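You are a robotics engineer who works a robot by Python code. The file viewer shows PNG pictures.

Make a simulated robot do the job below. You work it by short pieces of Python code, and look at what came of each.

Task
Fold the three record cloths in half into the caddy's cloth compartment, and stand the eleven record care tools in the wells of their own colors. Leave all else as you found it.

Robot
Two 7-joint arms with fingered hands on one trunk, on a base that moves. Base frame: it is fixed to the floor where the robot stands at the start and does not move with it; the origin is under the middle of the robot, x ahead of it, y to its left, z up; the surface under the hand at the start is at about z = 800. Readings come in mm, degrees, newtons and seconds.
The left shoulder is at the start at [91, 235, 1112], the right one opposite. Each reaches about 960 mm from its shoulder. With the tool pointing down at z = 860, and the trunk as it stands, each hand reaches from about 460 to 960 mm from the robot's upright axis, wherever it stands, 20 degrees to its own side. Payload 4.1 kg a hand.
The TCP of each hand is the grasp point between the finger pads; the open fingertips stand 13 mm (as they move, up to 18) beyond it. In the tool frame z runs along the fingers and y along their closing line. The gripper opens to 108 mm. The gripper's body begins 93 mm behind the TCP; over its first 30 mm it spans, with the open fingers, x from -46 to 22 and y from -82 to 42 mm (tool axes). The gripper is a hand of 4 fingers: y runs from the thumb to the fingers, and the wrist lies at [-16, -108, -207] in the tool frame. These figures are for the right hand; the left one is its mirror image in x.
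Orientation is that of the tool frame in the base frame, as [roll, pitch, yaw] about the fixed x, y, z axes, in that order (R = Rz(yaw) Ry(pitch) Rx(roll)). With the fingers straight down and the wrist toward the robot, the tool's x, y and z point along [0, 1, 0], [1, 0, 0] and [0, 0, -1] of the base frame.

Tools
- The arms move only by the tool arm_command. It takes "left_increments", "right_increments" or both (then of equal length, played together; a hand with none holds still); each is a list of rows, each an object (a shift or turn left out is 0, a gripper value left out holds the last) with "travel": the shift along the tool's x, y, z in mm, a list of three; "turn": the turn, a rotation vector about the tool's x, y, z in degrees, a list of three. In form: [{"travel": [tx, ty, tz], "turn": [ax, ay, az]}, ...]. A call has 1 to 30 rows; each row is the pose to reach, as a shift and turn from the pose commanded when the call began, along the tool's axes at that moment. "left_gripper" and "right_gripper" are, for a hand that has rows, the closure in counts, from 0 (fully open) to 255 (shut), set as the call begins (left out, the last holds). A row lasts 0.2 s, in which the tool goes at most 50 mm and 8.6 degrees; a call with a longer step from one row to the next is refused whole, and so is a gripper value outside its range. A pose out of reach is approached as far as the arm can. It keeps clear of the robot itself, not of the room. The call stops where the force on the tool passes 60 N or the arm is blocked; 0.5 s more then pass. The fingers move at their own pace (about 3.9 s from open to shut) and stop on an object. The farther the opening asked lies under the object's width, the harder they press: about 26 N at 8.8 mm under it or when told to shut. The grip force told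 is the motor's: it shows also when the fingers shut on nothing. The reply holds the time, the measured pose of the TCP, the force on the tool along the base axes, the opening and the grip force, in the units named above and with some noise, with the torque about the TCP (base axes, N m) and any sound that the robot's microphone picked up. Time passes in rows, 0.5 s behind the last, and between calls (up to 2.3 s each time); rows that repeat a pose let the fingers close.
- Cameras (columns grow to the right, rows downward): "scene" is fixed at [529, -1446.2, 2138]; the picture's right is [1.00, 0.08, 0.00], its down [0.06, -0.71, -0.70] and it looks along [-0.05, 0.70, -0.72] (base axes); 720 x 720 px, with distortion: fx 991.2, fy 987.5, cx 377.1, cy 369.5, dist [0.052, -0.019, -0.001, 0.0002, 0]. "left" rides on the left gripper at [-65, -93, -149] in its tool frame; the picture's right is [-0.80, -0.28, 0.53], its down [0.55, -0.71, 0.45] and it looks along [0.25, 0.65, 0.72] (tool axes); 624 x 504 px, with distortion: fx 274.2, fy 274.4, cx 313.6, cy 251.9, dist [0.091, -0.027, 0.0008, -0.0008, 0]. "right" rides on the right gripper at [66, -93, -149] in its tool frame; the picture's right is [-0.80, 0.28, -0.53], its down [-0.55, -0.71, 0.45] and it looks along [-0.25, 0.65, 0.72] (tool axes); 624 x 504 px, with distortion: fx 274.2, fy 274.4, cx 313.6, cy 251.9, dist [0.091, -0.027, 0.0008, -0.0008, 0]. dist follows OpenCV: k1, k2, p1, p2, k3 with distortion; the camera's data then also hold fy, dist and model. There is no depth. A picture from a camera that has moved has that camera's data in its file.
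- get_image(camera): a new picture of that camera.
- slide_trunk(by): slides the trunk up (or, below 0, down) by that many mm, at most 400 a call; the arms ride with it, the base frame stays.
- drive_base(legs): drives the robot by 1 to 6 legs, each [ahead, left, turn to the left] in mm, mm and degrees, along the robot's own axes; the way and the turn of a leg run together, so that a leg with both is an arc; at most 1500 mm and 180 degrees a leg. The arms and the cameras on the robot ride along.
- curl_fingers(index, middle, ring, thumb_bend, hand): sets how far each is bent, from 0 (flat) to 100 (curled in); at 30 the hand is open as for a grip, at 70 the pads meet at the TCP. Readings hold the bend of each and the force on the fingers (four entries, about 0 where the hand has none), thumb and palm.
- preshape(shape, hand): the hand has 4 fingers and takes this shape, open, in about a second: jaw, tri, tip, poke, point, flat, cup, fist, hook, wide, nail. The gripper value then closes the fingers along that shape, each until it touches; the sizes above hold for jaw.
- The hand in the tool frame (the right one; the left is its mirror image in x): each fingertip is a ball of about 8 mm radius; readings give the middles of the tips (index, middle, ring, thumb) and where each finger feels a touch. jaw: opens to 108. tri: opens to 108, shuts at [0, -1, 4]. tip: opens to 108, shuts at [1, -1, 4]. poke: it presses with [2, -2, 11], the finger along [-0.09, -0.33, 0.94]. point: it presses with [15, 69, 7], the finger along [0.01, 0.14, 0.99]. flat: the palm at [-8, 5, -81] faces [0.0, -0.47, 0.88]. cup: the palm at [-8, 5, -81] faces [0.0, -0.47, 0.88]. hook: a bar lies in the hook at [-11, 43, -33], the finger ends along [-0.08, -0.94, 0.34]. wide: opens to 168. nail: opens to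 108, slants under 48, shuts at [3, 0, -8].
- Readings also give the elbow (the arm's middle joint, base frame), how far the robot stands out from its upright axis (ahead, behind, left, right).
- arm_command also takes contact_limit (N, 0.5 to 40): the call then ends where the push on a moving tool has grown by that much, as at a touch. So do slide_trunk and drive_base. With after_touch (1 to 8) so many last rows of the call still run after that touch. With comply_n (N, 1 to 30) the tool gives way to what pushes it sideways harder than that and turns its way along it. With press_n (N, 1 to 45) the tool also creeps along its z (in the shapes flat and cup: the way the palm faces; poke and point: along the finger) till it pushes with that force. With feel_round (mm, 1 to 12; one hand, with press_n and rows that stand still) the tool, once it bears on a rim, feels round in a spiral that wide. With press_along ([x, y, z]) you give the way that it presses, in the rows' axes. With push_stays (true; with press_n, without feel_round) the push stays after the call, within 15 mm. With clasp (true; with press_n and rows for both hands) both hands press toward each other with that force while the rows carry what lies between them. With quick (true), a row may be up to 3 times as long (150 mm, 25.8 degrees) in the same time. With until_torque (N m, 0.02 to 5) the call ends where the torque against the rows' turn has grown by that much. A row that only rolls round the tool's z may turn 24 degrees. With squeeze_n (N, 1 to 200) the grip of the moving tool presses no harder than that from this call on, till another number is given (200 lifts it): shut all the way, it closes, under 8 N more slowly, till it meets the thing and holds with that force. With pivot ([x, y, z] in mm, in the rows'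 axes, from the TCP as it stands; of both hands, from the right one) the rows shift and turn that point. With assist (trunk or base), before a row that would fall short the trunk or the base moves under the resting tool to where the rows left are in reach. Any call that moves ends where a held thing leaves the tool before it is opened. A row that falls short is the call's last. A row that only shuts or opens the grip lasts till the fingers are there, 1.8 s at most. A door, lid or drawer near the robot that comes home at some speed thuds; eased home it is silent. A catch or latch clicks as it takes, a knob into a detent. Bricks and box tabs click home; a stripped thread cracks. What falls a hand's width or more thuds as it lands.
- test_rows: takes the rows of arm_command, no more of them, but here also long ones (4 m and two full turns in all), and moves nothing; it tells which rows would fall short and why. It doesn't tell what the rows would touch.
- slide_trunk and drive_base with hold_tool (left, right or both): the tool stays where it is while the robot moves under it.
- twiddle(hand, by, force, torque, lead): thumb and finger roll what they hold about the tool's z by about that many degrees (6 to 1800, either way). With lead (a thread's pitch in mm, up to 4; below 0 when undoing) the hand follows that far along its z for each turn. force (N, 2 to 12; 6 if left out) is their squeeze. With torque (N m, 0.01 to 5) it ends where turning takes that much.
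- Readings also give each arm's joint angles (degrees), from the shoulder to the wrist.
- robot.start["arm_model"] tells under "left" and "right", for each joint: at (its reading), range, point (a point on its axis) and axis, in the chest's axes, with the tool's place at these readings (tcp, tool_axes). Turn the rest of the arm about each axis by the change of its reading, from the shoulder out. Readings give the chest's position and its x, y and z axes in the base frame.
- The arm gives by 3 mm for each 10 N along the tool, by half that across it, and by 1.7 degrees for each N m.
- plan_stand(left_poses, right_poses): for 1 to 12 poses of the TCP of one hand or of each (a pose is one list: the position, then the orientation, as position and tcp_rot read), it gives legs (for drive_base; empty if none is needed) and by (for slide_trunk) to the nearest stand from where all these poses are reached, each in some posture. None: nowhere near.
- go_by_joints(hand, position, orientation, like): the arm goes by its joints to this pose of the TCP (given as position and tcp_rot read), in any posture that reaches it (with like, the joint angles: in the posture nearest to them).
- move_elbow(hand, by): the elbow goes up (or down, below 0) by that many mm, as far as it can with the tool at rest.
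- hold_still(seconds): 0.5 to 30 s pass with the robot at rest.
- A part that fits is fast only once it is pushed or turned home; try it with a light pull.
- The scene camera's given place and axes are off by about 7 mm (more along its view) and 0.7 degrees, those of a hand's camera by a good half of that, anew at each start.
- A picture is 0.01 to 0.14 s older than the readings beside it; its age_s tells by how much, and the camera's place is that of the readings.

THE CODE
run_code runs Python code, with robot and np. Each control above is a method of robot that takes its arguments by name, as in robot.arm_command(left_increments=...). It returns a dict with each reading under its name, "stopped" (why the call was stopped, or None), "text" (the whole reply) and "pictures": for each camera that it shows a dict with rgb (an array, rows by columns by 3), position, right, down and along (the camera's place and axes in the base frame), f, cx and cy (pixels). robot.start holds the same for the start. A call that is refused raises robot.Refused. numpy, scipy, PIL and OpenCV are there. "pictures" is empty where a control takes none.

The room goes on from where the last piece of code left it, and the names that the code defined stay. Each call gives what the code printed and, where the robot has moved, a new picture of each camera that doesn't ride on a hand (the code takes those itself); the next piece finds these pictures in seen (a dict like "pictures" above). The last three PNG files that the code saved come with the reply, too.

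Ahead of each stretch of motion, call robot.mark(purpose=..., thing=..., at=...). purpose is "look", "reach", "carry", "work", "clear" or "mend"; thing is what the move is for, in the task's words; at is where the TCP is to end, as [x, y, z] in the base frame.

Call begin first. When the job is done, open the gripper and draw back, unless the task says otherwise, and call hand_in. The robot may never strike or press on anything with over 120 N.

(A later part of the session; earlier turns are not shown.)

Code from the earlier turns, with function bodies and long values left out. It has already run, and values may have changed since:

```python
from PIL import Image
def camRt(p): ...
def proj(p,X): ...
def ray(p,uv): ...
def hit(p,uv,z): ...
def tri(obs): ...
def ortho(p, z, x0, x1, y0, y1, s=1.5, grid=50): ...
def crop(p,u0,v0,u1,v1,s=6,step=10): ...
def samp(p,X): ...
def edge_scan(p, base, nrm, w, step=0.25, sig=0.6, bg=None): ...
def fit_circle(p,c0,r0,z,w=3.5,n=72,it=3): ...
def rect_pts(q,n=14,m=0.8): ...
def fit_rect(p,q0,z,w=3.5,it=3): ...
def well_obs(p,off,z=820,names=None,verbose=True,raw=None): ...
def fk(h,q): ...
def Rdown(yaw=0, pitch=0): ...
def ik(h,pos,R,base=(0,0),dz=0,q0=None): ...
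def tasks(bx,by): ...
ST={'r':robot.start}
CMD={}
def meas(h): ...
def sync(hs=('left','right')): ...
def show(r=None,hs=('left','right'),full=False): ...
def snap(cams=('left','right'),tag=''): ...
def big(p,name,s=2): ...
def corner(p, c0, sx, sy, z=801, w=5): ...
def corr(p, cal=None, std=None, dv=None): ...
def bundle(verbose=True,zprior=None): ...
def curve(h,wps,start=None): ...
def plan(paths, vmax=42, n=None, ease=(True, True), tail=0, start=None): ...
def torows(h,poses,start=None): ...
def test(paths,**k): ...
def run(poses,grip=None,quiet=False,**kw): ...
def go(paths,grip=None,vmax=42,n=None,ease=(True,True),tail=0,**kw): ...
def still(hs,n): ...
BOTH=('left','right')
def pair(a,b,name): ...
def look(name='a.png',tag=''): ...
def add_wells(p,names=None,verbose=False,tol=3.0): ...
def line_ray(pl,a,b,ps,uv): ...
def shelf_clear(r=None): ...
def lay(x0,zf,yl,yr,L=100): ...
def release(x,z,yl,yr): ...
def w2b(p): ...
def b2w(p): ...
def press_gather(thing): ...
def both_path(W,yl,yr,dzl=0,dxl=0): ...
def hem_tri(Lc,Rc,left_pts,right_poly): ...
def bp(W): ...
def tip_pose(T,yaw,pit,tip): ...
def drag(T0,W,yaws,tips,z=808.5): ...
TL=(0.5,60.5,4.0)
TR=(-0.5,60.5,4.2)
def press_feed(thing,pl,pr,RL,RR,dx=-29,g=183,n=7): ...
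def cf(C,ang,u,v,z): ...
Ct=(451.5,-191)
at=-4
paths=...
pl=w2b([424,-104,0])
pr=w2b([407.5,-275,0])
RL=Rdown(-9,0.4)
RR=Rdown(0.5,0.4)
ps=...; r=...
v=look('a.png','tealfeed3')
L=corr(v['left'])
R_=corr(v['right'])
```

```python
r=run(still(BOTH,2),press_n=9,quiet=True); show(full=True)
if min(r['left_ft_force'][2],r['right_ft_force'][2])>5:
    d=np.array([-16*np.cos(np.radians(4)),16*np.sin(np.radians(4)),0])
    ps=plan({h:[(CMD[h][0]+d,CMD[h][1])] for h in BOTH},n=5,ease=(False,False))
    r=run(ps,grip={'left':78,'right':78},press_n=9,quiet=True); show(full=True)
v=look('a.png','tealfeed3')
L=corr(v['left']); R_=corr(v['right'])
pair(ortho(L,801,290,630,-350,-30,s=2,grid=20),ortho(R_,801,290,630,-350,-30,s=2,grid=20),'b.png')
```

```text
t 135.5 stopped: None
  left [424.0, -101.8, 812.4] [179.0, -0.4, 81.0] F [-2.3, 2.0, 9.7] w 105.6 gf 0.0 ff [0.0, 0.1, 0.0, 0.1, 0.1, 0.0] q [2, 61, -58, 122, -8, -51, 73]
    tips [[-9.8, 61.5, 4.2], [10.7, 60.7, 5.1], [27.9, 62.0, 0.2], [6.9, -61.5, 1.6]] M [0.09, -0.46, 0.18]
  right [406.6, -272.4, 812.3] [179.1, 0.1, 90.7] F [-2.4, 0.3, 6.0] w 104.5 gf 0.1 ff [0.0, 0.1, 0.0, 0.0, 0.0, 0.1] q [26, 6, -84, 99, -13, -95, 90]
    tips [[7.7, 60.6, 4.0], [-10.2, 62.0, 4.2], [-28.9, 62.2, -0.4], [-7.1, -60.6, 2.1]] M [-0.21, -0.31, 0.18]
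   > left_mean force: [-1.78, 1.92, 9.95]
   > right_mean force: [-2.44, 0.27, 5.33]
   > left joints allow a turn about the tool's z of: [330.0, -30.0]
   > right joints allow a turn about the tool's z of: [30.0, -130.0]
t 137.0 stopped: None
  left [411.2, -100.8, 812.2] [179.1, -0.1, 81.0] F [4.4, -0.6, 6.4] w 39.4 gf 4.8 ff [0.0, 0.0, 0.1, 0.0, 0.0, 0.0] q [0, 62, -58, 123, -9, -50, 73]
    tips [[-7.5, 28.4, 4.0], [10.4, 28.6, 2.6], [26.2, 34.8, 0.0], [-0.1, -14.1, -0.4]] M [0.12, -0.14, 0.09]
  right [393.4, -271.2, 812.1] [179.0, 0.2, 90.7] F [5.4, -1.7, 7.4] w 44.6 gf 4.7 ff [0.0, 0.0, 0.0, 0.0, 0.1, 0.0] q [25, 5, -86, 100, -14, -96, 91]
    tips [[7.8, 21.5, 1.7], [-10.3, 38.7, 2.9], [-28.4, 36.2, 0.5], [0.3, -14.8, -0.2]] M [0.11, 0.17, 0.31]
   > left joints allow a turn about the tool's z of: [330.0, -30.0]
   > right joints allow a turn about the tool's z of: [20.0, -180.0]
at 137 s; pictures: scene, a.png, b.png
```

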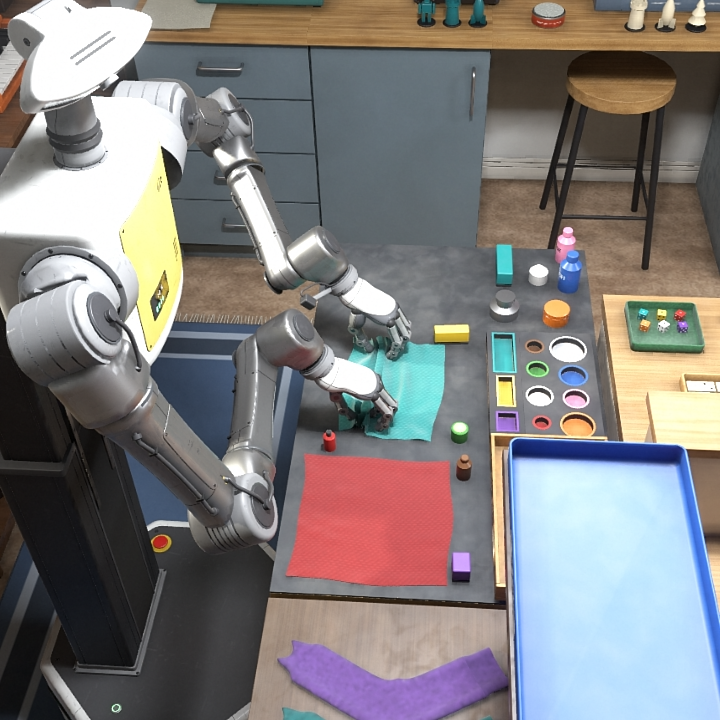

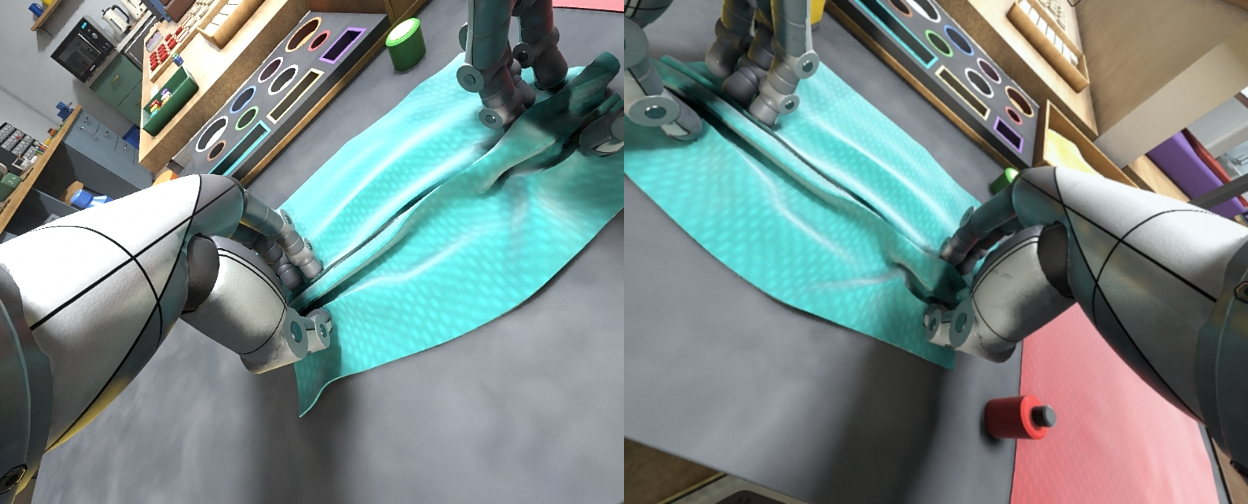

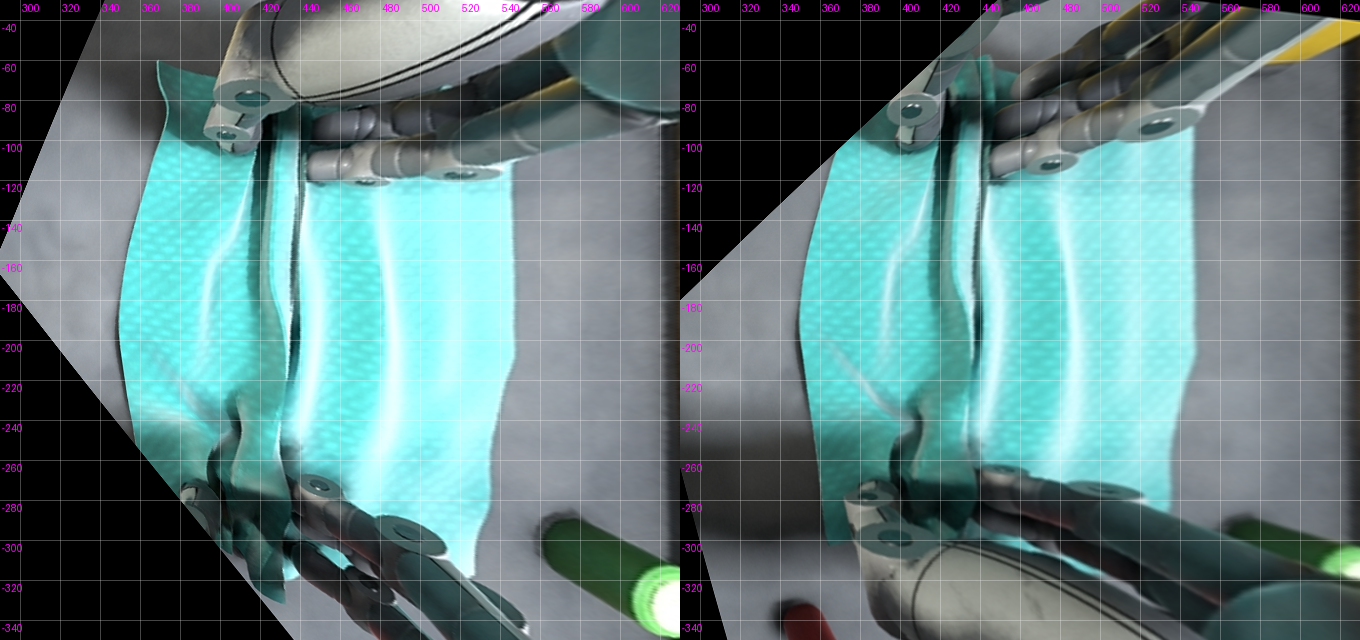

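```python
a=crop(v['left'],270,20,624,340,3,0) if False else None
def cr(p,u0,v0,u1,v1,s): 
    return Image.fromarray(p['rgb'][v0:v1,u0:u1]).resize((int((u1-u0)*s),int((v1-v0)*s)),Image.LANCZOS)
def gam(im,g=0.7): 
    return Image.fromarray((255*(np.asarray(im)/255.)**g).astype(np.uint8))
pair(gam(cr(v['left'],430,20,624,220,4)),gam(cr(v['right'],0,20,194,220,4)),'a.png')
pair(gam(cr(v['left'],230,190,424,390,4)),gam(cr(v['right'],200,190,394,390,4)),'b.png')
gam(cr(v['scene'],320,320,470,450,7)).save('c.png')
```

```text
at 137 s; pictures: a.png, b.png, c.png
```

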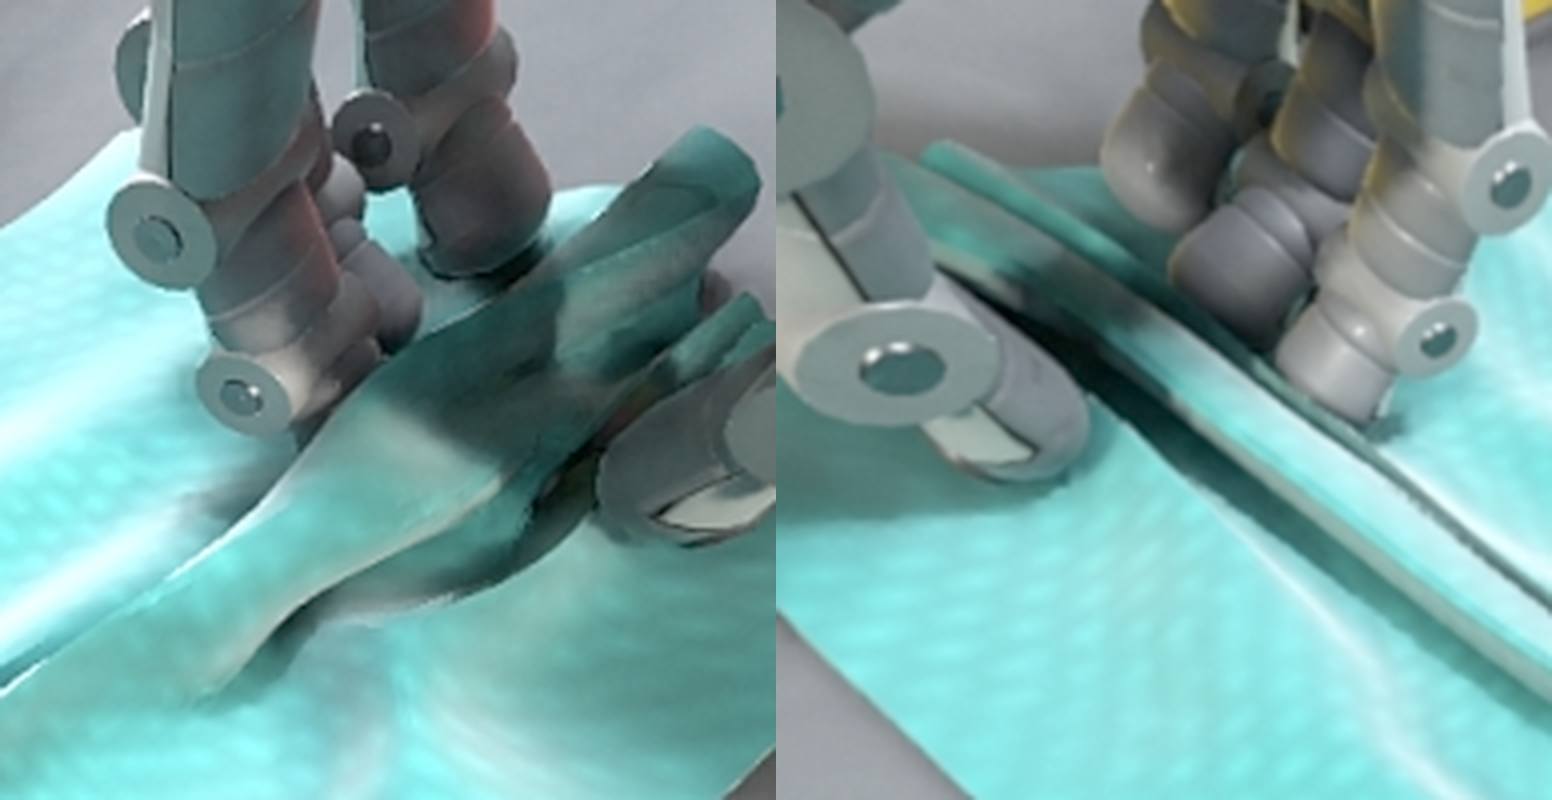

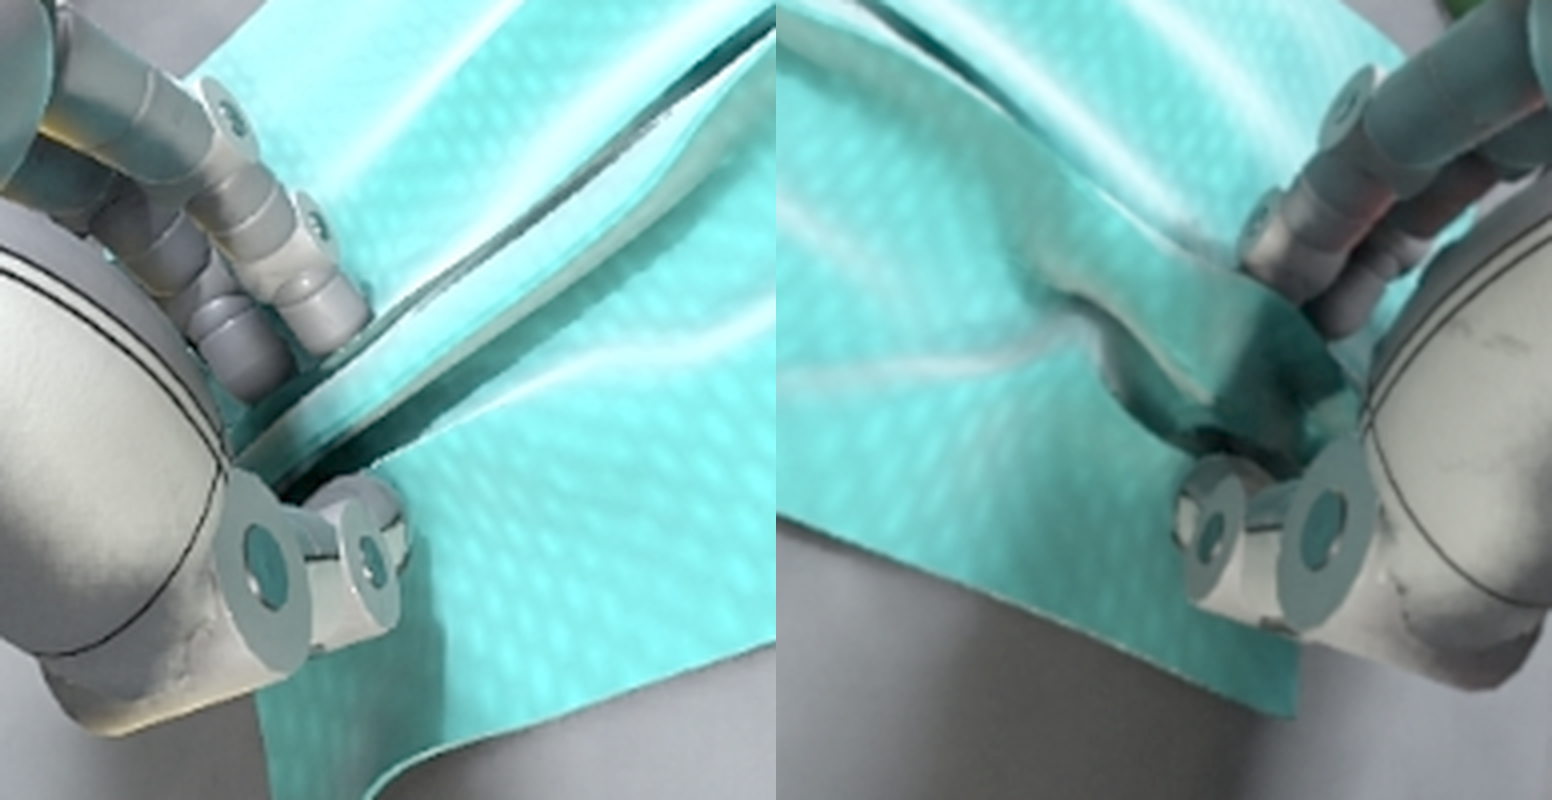

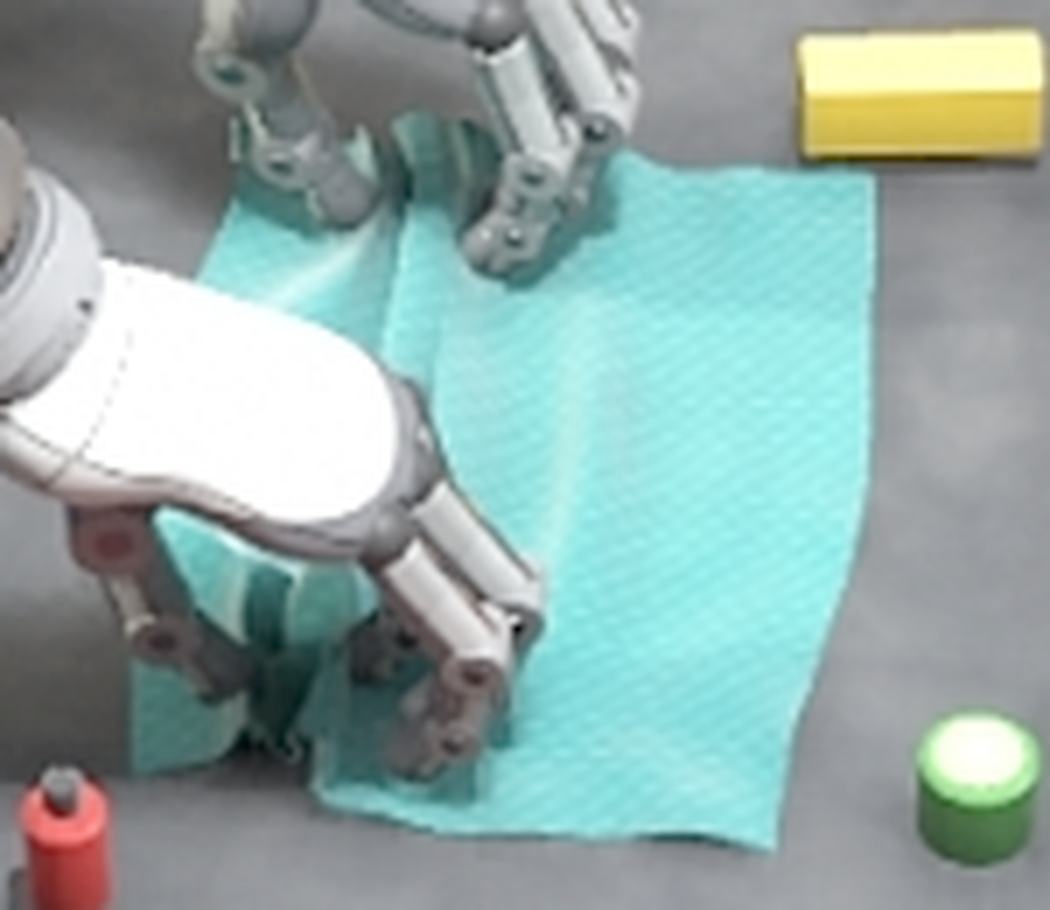

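```python
g=robot.get_image(camera='left'); print(g['text'][:1500])
print(ST['r']['text'])
```

```text
taken
time: 137.0
left_position: [411.2, -100.8, 812.2]
left_tcp_rot: [179.1, -0.1, 81.0]
left_ft_force: [4.4, -0.6, 6.4]
left_moment: [0.12, -0.14, 0.09]
left_grip_width: 39.4
left_grip_force: 4.8
left_shape: jaw
left_bend: [55.0, 55.0, 51.0, 61.0]
left_finger forces: [0.0, 0.0, 0.1, 0.0, 0.0, 0.0]
left_fingertips: [[-7.5, 28.4, 4.0], [10.4, 28.6, 2.6], [26.2, 34.8, 0.0], [-0.1, -14.1, -0.4]]
left_joint angles: [0.0, 61.7, -57.7, 123.2, -9.3, -50.5, 73.1]
left_elbow: [88.0, 173.0, 1121.0]
right_position: [393.4, -271.2, 812.1]
right_tcp_rot: [179.0, 0.2, 90.7]
right_ft_force: [5.4, -1.7, 7.4]
right_moment: [0.11, 0.17, 0.31]
right_grip_width: 44.6
right_grip_force: 4.7
right_shape: jaw
right_bend: [61.0, 47.0, 50.0, 59.0]
right_finger forces: [0.0, 0.0, 0.0, 0.0, 0.1, 0.0]
right_fingertips: [[7.8, 21.5, 1.7], [-10.3, 38.7, 2.9], [-28.4, 36.2, 0.5], [0.3, -14.8, -0.2]]
right_joint angles: [25.1, 5.3, -85.5, 99.5, -14.1, -96.0, 90.7]
right_elbow: [239.0, -622.0, 979.0]
left joints allow a turn about the tool's z of: [330.0, -30.0]
right joints allow a turn about the tool's z of: [20.0, -180.0]
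trunk travel left (down, up): [-833.0, 107.0]
robot x, y, heading: [1.6, -393.2, 0.1]
stands out: [480.0, 290.0, 640.0, 310.0]
chest position: [10.9, -388.4, 1331.7]
chest axes: [[1.0, 0.0011, -0.007], [-0.0011, 1.0, -0.0017], [0.007, 0.0017, 1.0]]
at 138 s; pictures: none, as the robot has not moved
```

```python
robot.mark(purpose='work',thing='teal record cloth',at=list(CMD['left'][0]))
r=robot.curl_fingers(thumb_bend=35,hand='left'); ST['r']=r; show(full=True); print(r['left_bend'],r['right_bend'])
v=look('a.png','tealthumb1')
L=corr(v['left']); R_=corr(v['right'])
pair(ortho(L,801,290,630,-350,-30,s=2,grid=20),ortho(R_,801,290,630,-350,-30,s=2,grid=20),'b.png')
```

```text
t 138.8 stopped: None
  left [409.9, -101.0, 813.0] [179.0, -0.1, 81.0] F [3.1, -0.2, 8.0] w 69.9 gf 0.1 ff [0.0, 0.0, 0.0, 0.1, 0.1, 0.0] q [0, 62, -58, 123, -9, -50, 73]
    tips [[-7.5, 28.4, 4.0], [9.9, 27.5, 4.7], [27.5, 21.7, -0.4], [6.6, -56.1, 2.0]] M [-0.05, -0.16, 0.06]
  right [392.4, -271.4, 813.1] [179.1, 0.1, 90.6] F [4.5, -1.2, 8.4] w 39.4 gf 0.5 ff [0.0, 0.0, 0.0, 0.0, 0.0, 0.1] q [25, 5, -85, 100, -14, -96, 91]
    tips [[8.7, 22.8, 3.7], [-9.5, 34.1, 4.1], [-27.9, 21.9, 0.1], [-0.1, -20.3, 2.6]] M [0.15, 0.27, 0.22]
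   > left_mean force: [3.99, -0.47, 7.43]
   > right_mean force: [4.59, -1.1, 8.53]
[55.0, 55.0, 60.0, 35.0] [59.0, 51.0, 60.0, 58.0]
at 139 s; pictures: scene, a.png, b.png
```

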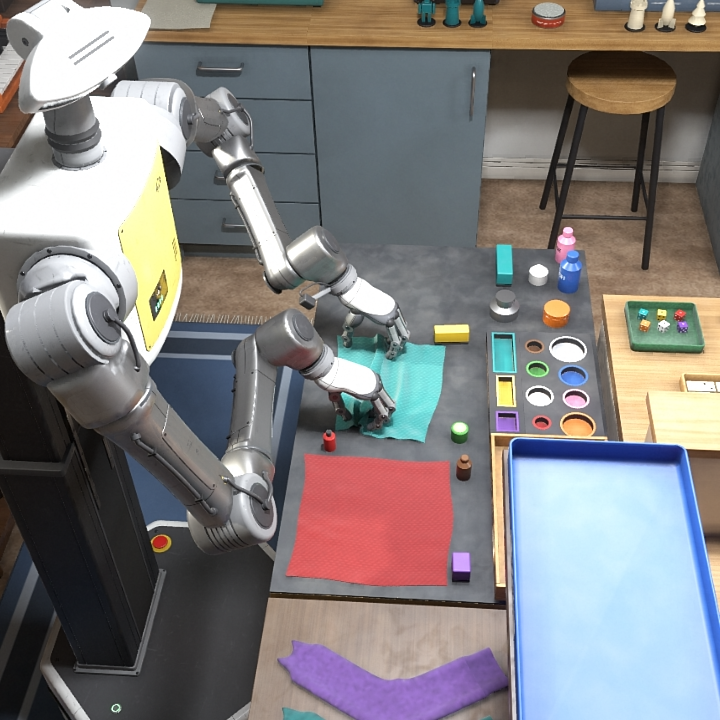

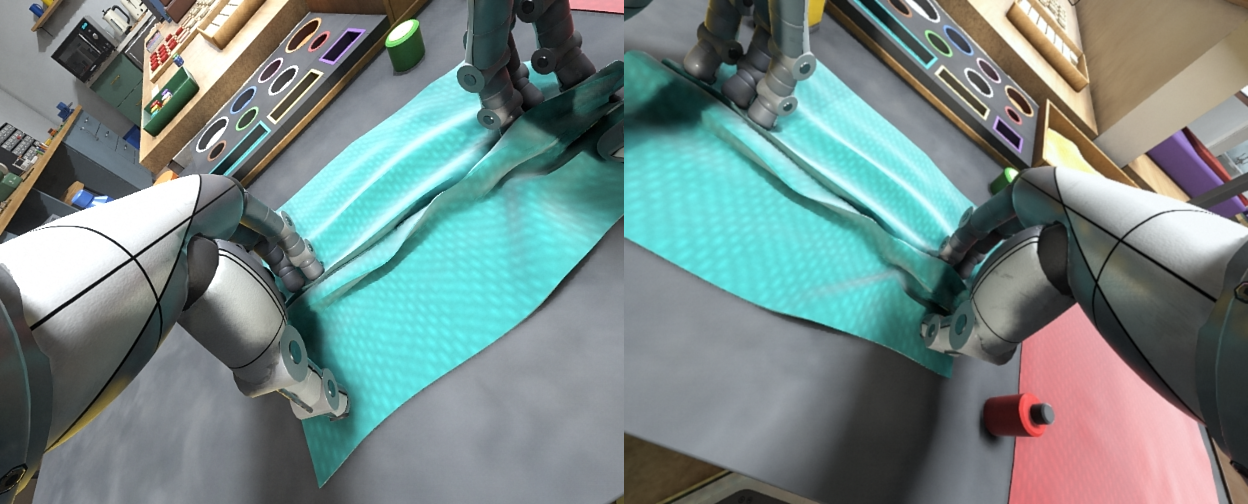

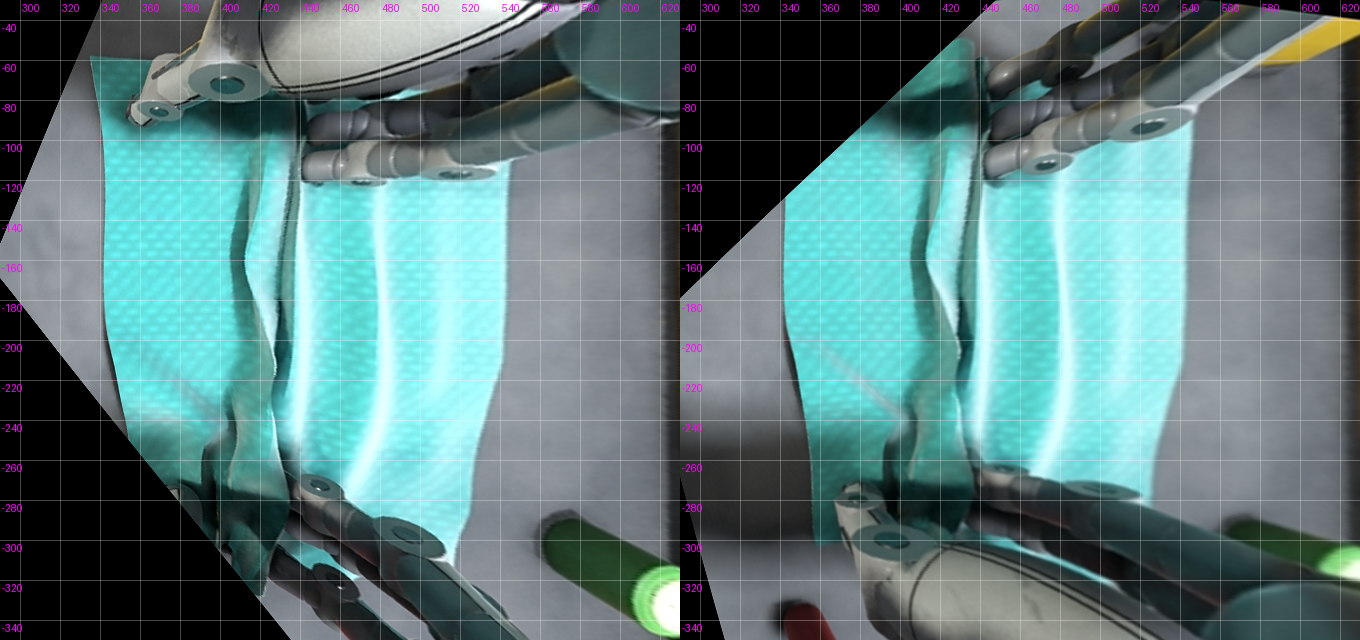

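```python
r=robot.curl_fingers(thumb_bend=27,hand='right'); ST['r']=r; show(full=True); print(r['left_bend'],r['right_bend'])
v=look('a.png','tealthumb2')
L=corr(v['left']); R_=corr(v['right'])
pair(ortho(L,801,290,630,-350,-30,s=2,grid=20),ortho(R_,801,290,630,-350,-30,s=2,grid=20),'b.png')
pair(gam(cr(v['left'],430,20,624,220,4)),gam(cr(v['right'],0,20,194,220,4)),'c.png')
```

```text
t 140.1 stopped: None
  left [409.6, -100.9, 813.2] [179.0, -0.1, 81.0] F [3.7, -0.2, 7.3] w 69.1 gf 0.1 ff [0.0, 0.0, 0.0, 0.0, 0.0, 0.0] q [0, 62, -58, 123, -9, -50, 73]
    tips [[-8.3, 28.1, 5.5], [9.9, 27.5, 4.7], [27.5, 21.7, -0.4], [6.3, -55.0, 1.4]] M [-0.06, -0.16, 0.07]
  right [391.7, -271.2, 813.3] [179.3, 0.0, 90.6] F [2.6, -0.8, 7.3] w 74.5 gf 0.0 ff [0.0, 0.0, 0.0, 0.1, 0.0, 0.0] q [25, 5, -85, 100, -14, -96, 91]
    tips [[9.7, 24.4, 3.3], [-10.1, 31.3, 4.2], [-27.9, 21.9, 0.1], [-8.2, -62.4, 0.5]] M [0.21, -0.02, 0.25]
   > left_mean force: [2.96, -0.21, 7.97]
   > right_mean force: [5.74, -0.47, 10.03]
[55.0, 55.0, 60.0, 37.0] [57.0, 52.0, 60.0, 32.0]
at 140 s; pictures: scene, a.png, b.png, c.png
```

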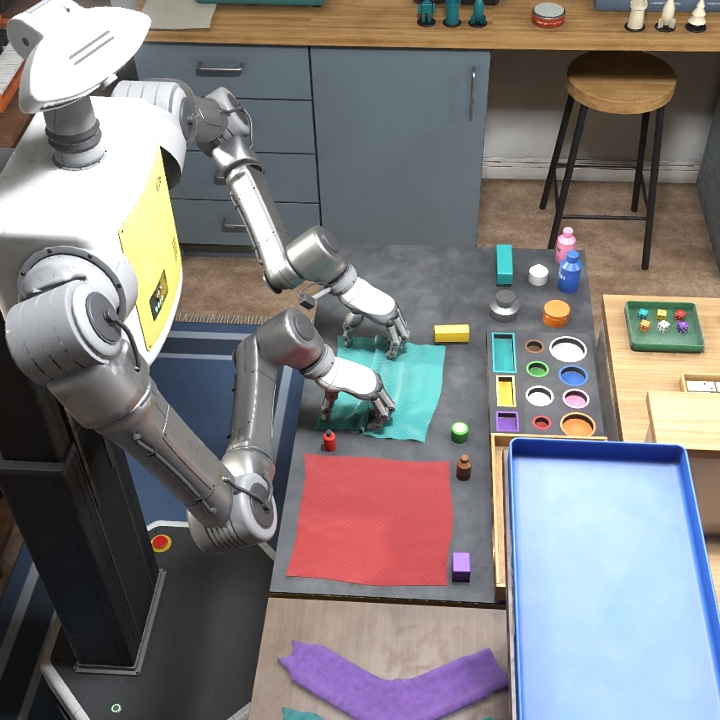

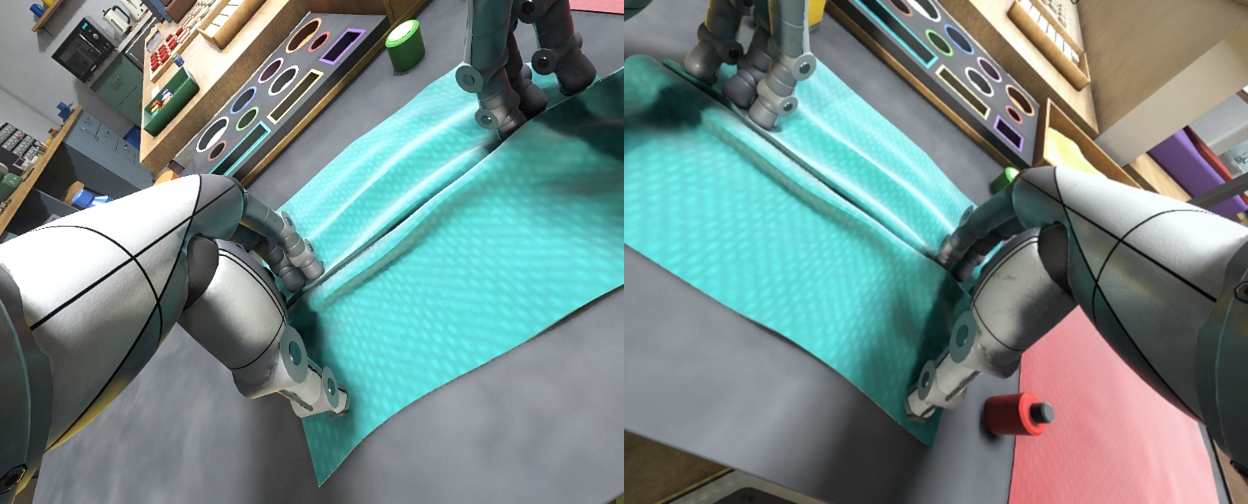

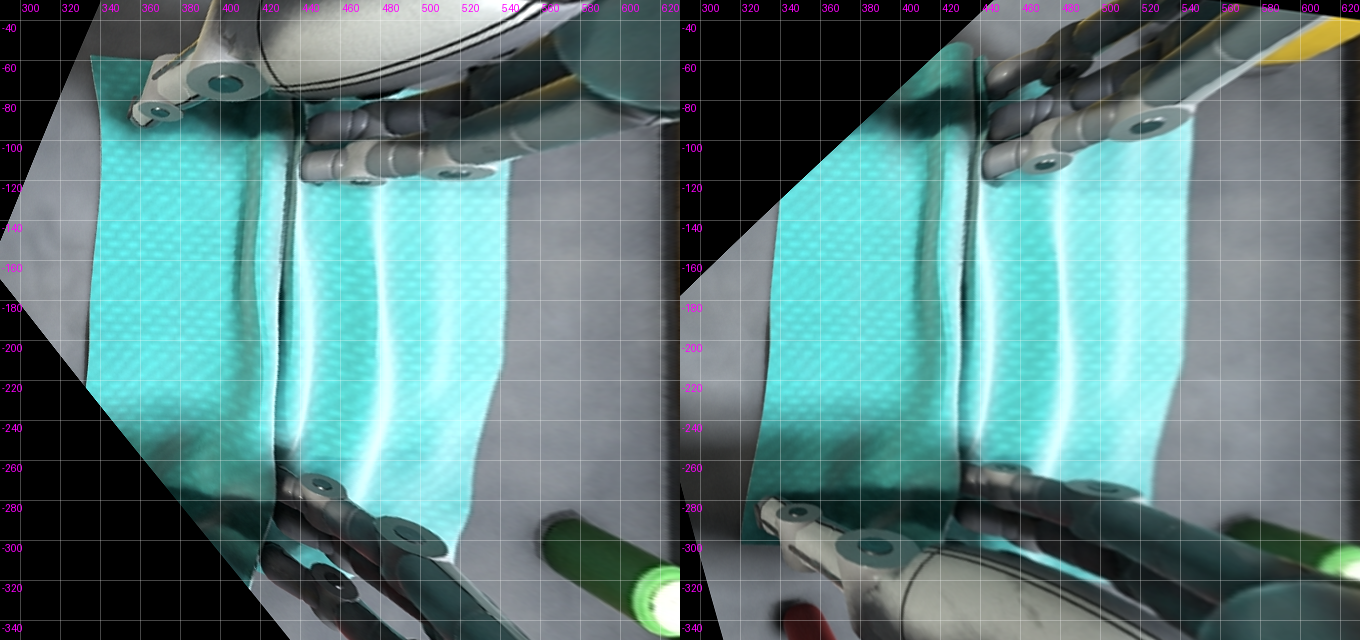

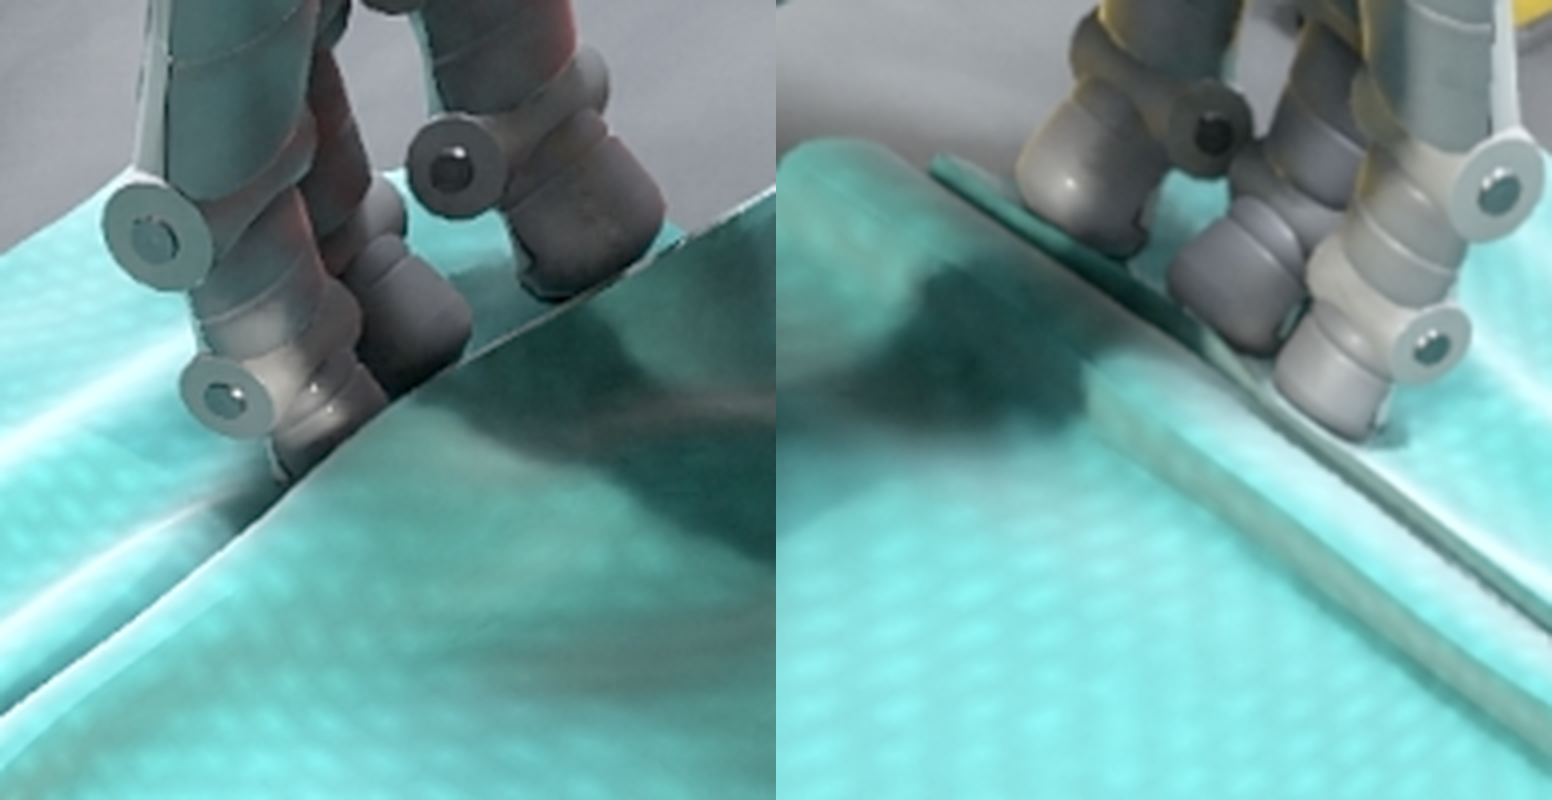

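```python
sync()
robot.mark(purpose='mend',thing='teal record cloth',at=list(CMD['left'][0]))
r=run(still(BOTH,3),grip={'left':0,'right':0},press_n=7,quiet=True); show(full=True); print(r['left_bend'],r['right_bend'])
def lk(tag,x0=290,x1=630,y0=-350,y1=-30,z=801):
    v=look('a.png',tag); L=corr(v['left']); R_=corr(v['right'])
    pair(ortho(L,z,x0,x1,y0,y1,s=2,grid=20),ortho(R_,z,x0,x1,y0,y1,s=2,grid=20),'b.png'); return v
v=lk('tealopen4')
```

```text
t 146.0 stopped: None
  left [408.2, -101.3, 812.0] [179.0, -0.3, 80.9] F [-0.2, -1.2, 8.3] w 102.9 gf 0.2 ff [0.1, 0.0, 0.0, 0.0, 0.0, 0.0] q [0, 62, -58, 123, -10, -51, 73]
    tips [[-8.9, 60.8, 3.3], [10.3, 60.7, 4.0], [26.9, 61.6, 0.0], [6.6, -61.1, 1.5]] M [0.17, -0.06, -0.14]
  right [391.4, -271.7, 812.2] [178.8, 0.2, 90.6] F [-1.3, -2.1, 7.6] w 98.6 gf 0.1 ff [0.0, 0.1, 0.0, 0.0, 0.1, 0.0] q [25, 5, -86, 99, -14, -96, 91]
    tips [[8.9, 62.2, 4.5], [-10.9, 60.7, 4.0], [-27.5, 63.0, 0.9], [-7.3, -56.9, 1.8]] M [-0.06, -0.26, 0.09]
   > left_mean force: [-0.23, -1.77, 6.94]
   > right_mean force: [-0.57, -1.65, 6.55]
   > left joints allow a turn about the tool's z of: [330.0, -30.0]
   > right joints allow a turn about the tool's z of: [20.0, -180.0]
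[31.0, 31.0, 30.0, 32.0] [31.0, 31.0, 30.0, 36.0]
at 146 s; pictures: scene, a.png, b.png
```

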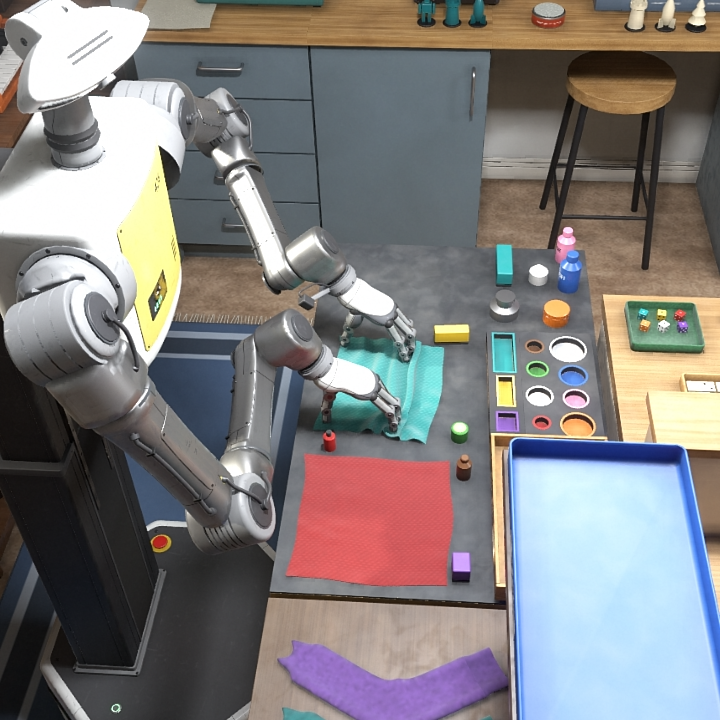

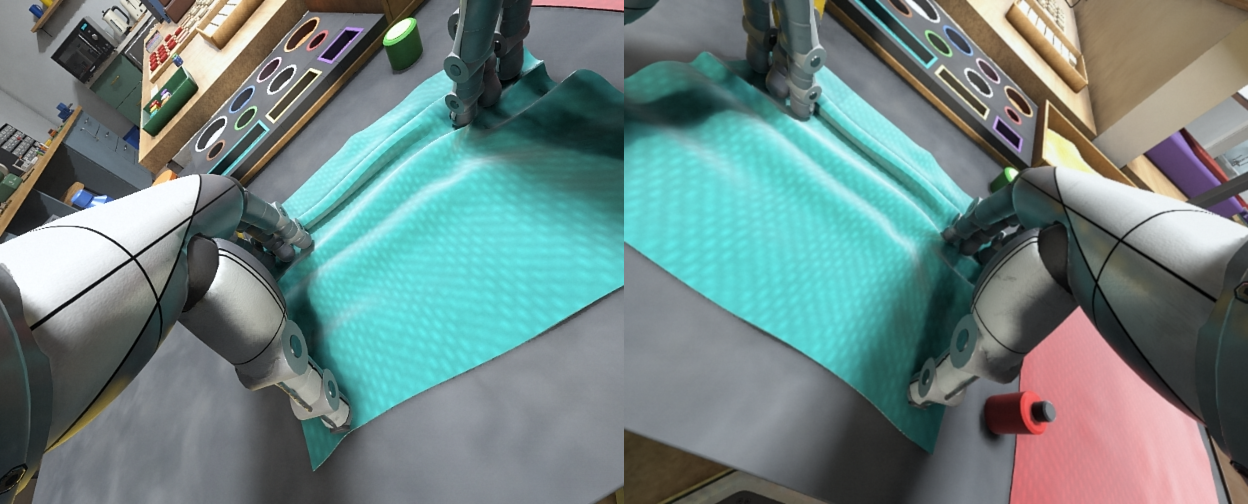

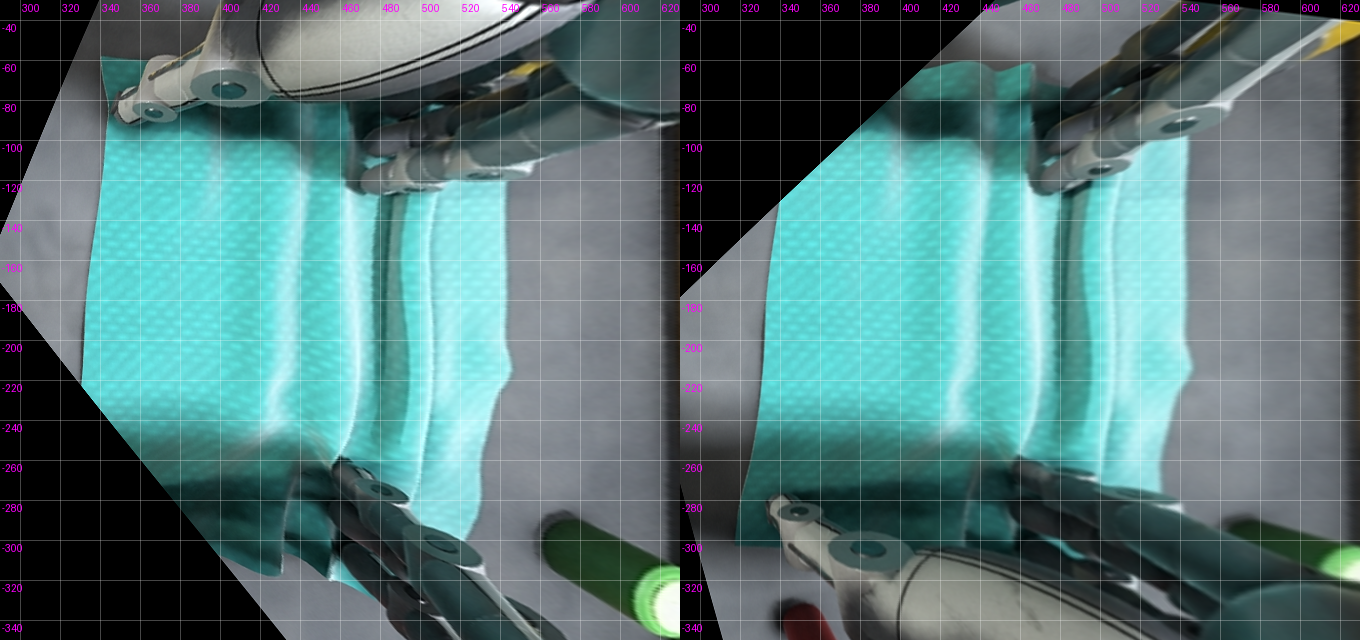

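```python
sync()
pL,RL=tip_pose(w2b([526,-113,811]),-8,-7,TL); pR,RR=tip_pose(w2b([513,-254,811]),8,-7,TR)
print(pL,pR)
robot.mark(purpose='mend',thing='teal record cloth',at=list(pL))
paths={'left':[(CMD['left'][0]+[0,0,22],CMD['left'][1]),((CMD['left'][0]+pL)/2*[1,1,0]+[0,0,850],Rdown(-8.5,-3.5)),(pL+[0,0,14],RL),(pL+[0,0,2],RL)],
       'right':[(CMD['right'][0]+[0,0,22],CMD['right'][1]),((CMD['right'][0]+pR)/2*[1,1,0]+[0,0,850],Rdown(4,-3.5)),(pR+[0,0,14],RR),(pR+[0,0,2],RR)]}
r=go(paths,vmax=28); sync()
ps=plan({'left':[(pL+[0,0,-4],RL)],'right':[(pR+[0,0,-4],RR)]},n=2,ease=(False,False),tail=1)
r=run(ps,press_n=6,quiet=True); show(full=True)
v=lk('tealdrag5')
```

```text
[ 467.09295439 -103.01974729  822.34327988] [ 453.75064402 -259.57055613  822.54178911]
  err left [-1.   0.5 -2.7] [ 0.2  0.6 -0.1]
  err right [-0.5  0.2 -2.5] [-0.1  0.4 -0.1]
t 147.7 stopped: None
  left [466.1, -102.5, 821.6] [-172.4, -0.1, 81.9] F [0.2, 1.1, 2.2] w 103.4 gf 0.1 ff [0.1, 0.0, 0.0, 0.0, 0.1, 0.1] q [14, 61, -60, 121, 13, -58, 66]
  right [453.3, -259.4, 822.0] [-172.6, 0.0, 97.9] F [0.3, -2.0, 3.9] w 103.4 gf 0.1 ff [0.0, 0.0, 0.0, 0.0, 0.0, 0.1] q [32, 5, -76, 96, 2, -90, 78]
   > left joints allow a turn about the tool's z of: [50.0, -30.0]
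   > right joints allow a turn about the tool's z of: [30.0, -200.0]
t 148.5 stopped: None
  left [468.3, -102.9, 820.3] [-173.6, -0.1, 82.3] F [-1.4, 0.5, 6.7] w 102.9 gf 0.1 ff [0.1, 0.1, 0.1, 0.1, 0.0, 0.0] q [14, 60, -60, 120, 11, -57, 66]
    tips [[-8.9, 60.8, 3.3], [10.2, 59.9, 4.6], [26.9, 61.6, 0.0], [6.6, -61.1, 1.5]] M [0.09, -0.51, 0.03]
  right [453.8, -259.5, 820.4] [-173.6, -0.3, 97.8] F [-0.3, -2.0, 7.4] w 102.9 gf 0.0 ff [0.0, 0.0, 0.0, 0.0, 0.0, 0.0] q [31, 5, -76, 96, 0, -89, 79]
    tips [[8.8, 61.2, 4.1], [-10.3, 60.2, 4.2], [-27.5, 63.0, 0.9], [-6.4, -60.6, 2.1]] M [-0.05, -0.3, 0.08]
   > left joints allow a turn about the tool's z of: [50.0, -30.0]
   > right joints allow a turn about the tool's z of: [30.0, -190.0]
at 149 s; pictures: scene, a.png, b.png
```

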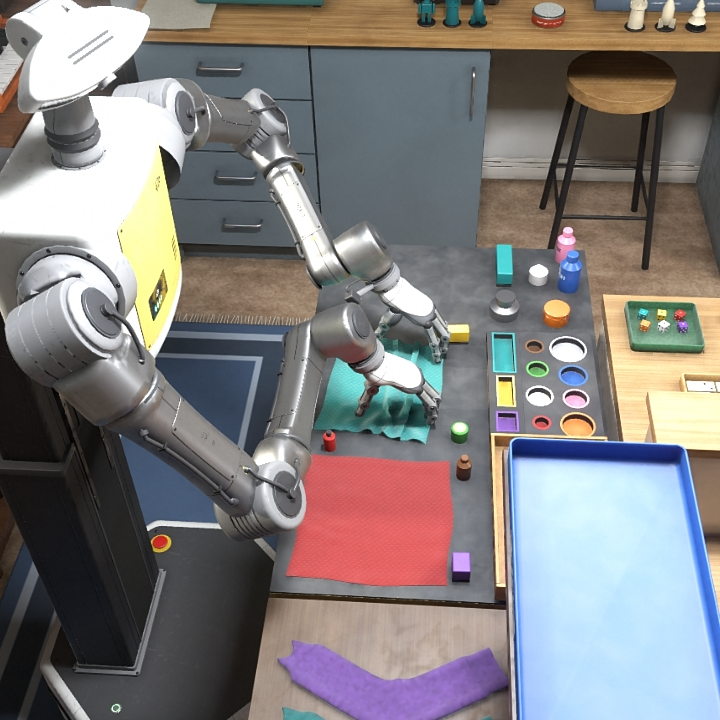

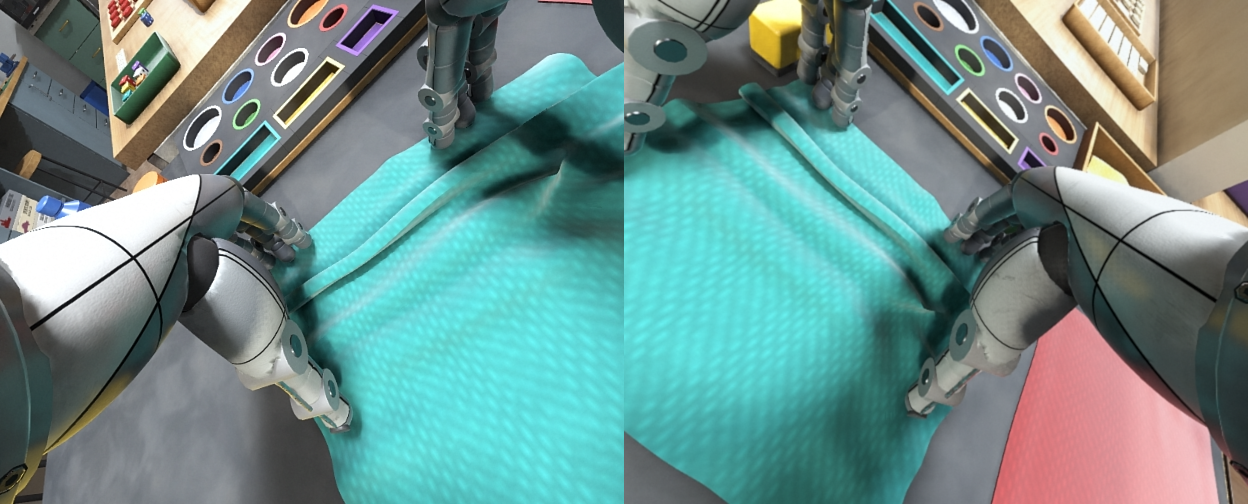

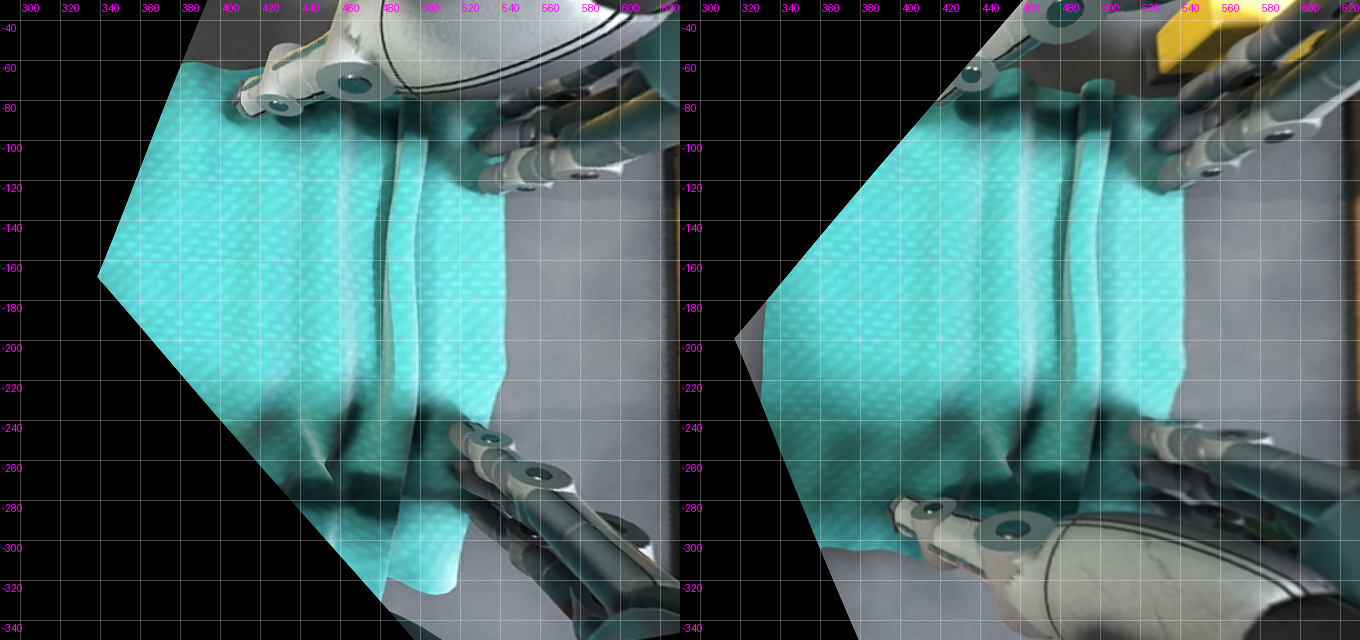

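```python
sync()
robot.mark(purpose='mend',thing='teal record cloth',at=list(CMD['left'][0]+[47,-3,0]))
ps=plan({'left':[(CMD['left'][0]+[47,-3,0],CMD['left'][1])],'right':[(CMD['right'][0]+[42,0,0],CMD['right'][1])]},n=6,ease=(True,True))
r=run(ps,press_n=6,quiet=True); show(full=True)
v=lk('tealdrag6')
```

```text
t 150.2 stopped: None
  left [514.0, -106.7, 819.9] [-173.7, -0.1, 82.3] F [-6.8, 0.8, 8.5] w 103.4 gf 0.0 ff [0.1, 0.0, 0.0, 0.0, 0.0, 0.0] q [19, 58, -60, 115, 16, -56, 63]
    tips [[-8.9, 60.8, 3.3], [9.7, 66.9, 4.1], [26.9, 61.6, 0.0], [6.6, -61.1, 1.5]] M [0.02, -0.48, 0.0]
  right [494.6, -258.2, 820.6] [-173.7, -0.5, 97.9] F [-4.9, 0.9, 10.1] w 103.4 gf 0.0 ff [0.1, 0.1, 0.0, 0.0, 0.1, 0.0] q [34, 4, -73, 90, 3, -85, 76]
    tips [[8.8, 61.2, 4.1], [-9.3, 63.3, 3.4], [-27.5, 63.0, 0.9], [-6.4, -60.6, 2.1]] M [-0.51, -0.3, -0.04]
   > left joints allow a turn about the tool's z of: [50.0, -20.0]
   > right joints allow a turn about the tool's z of: [30.0, -160.0]
at 150 s; pictures: scene, a.png, b.png
```

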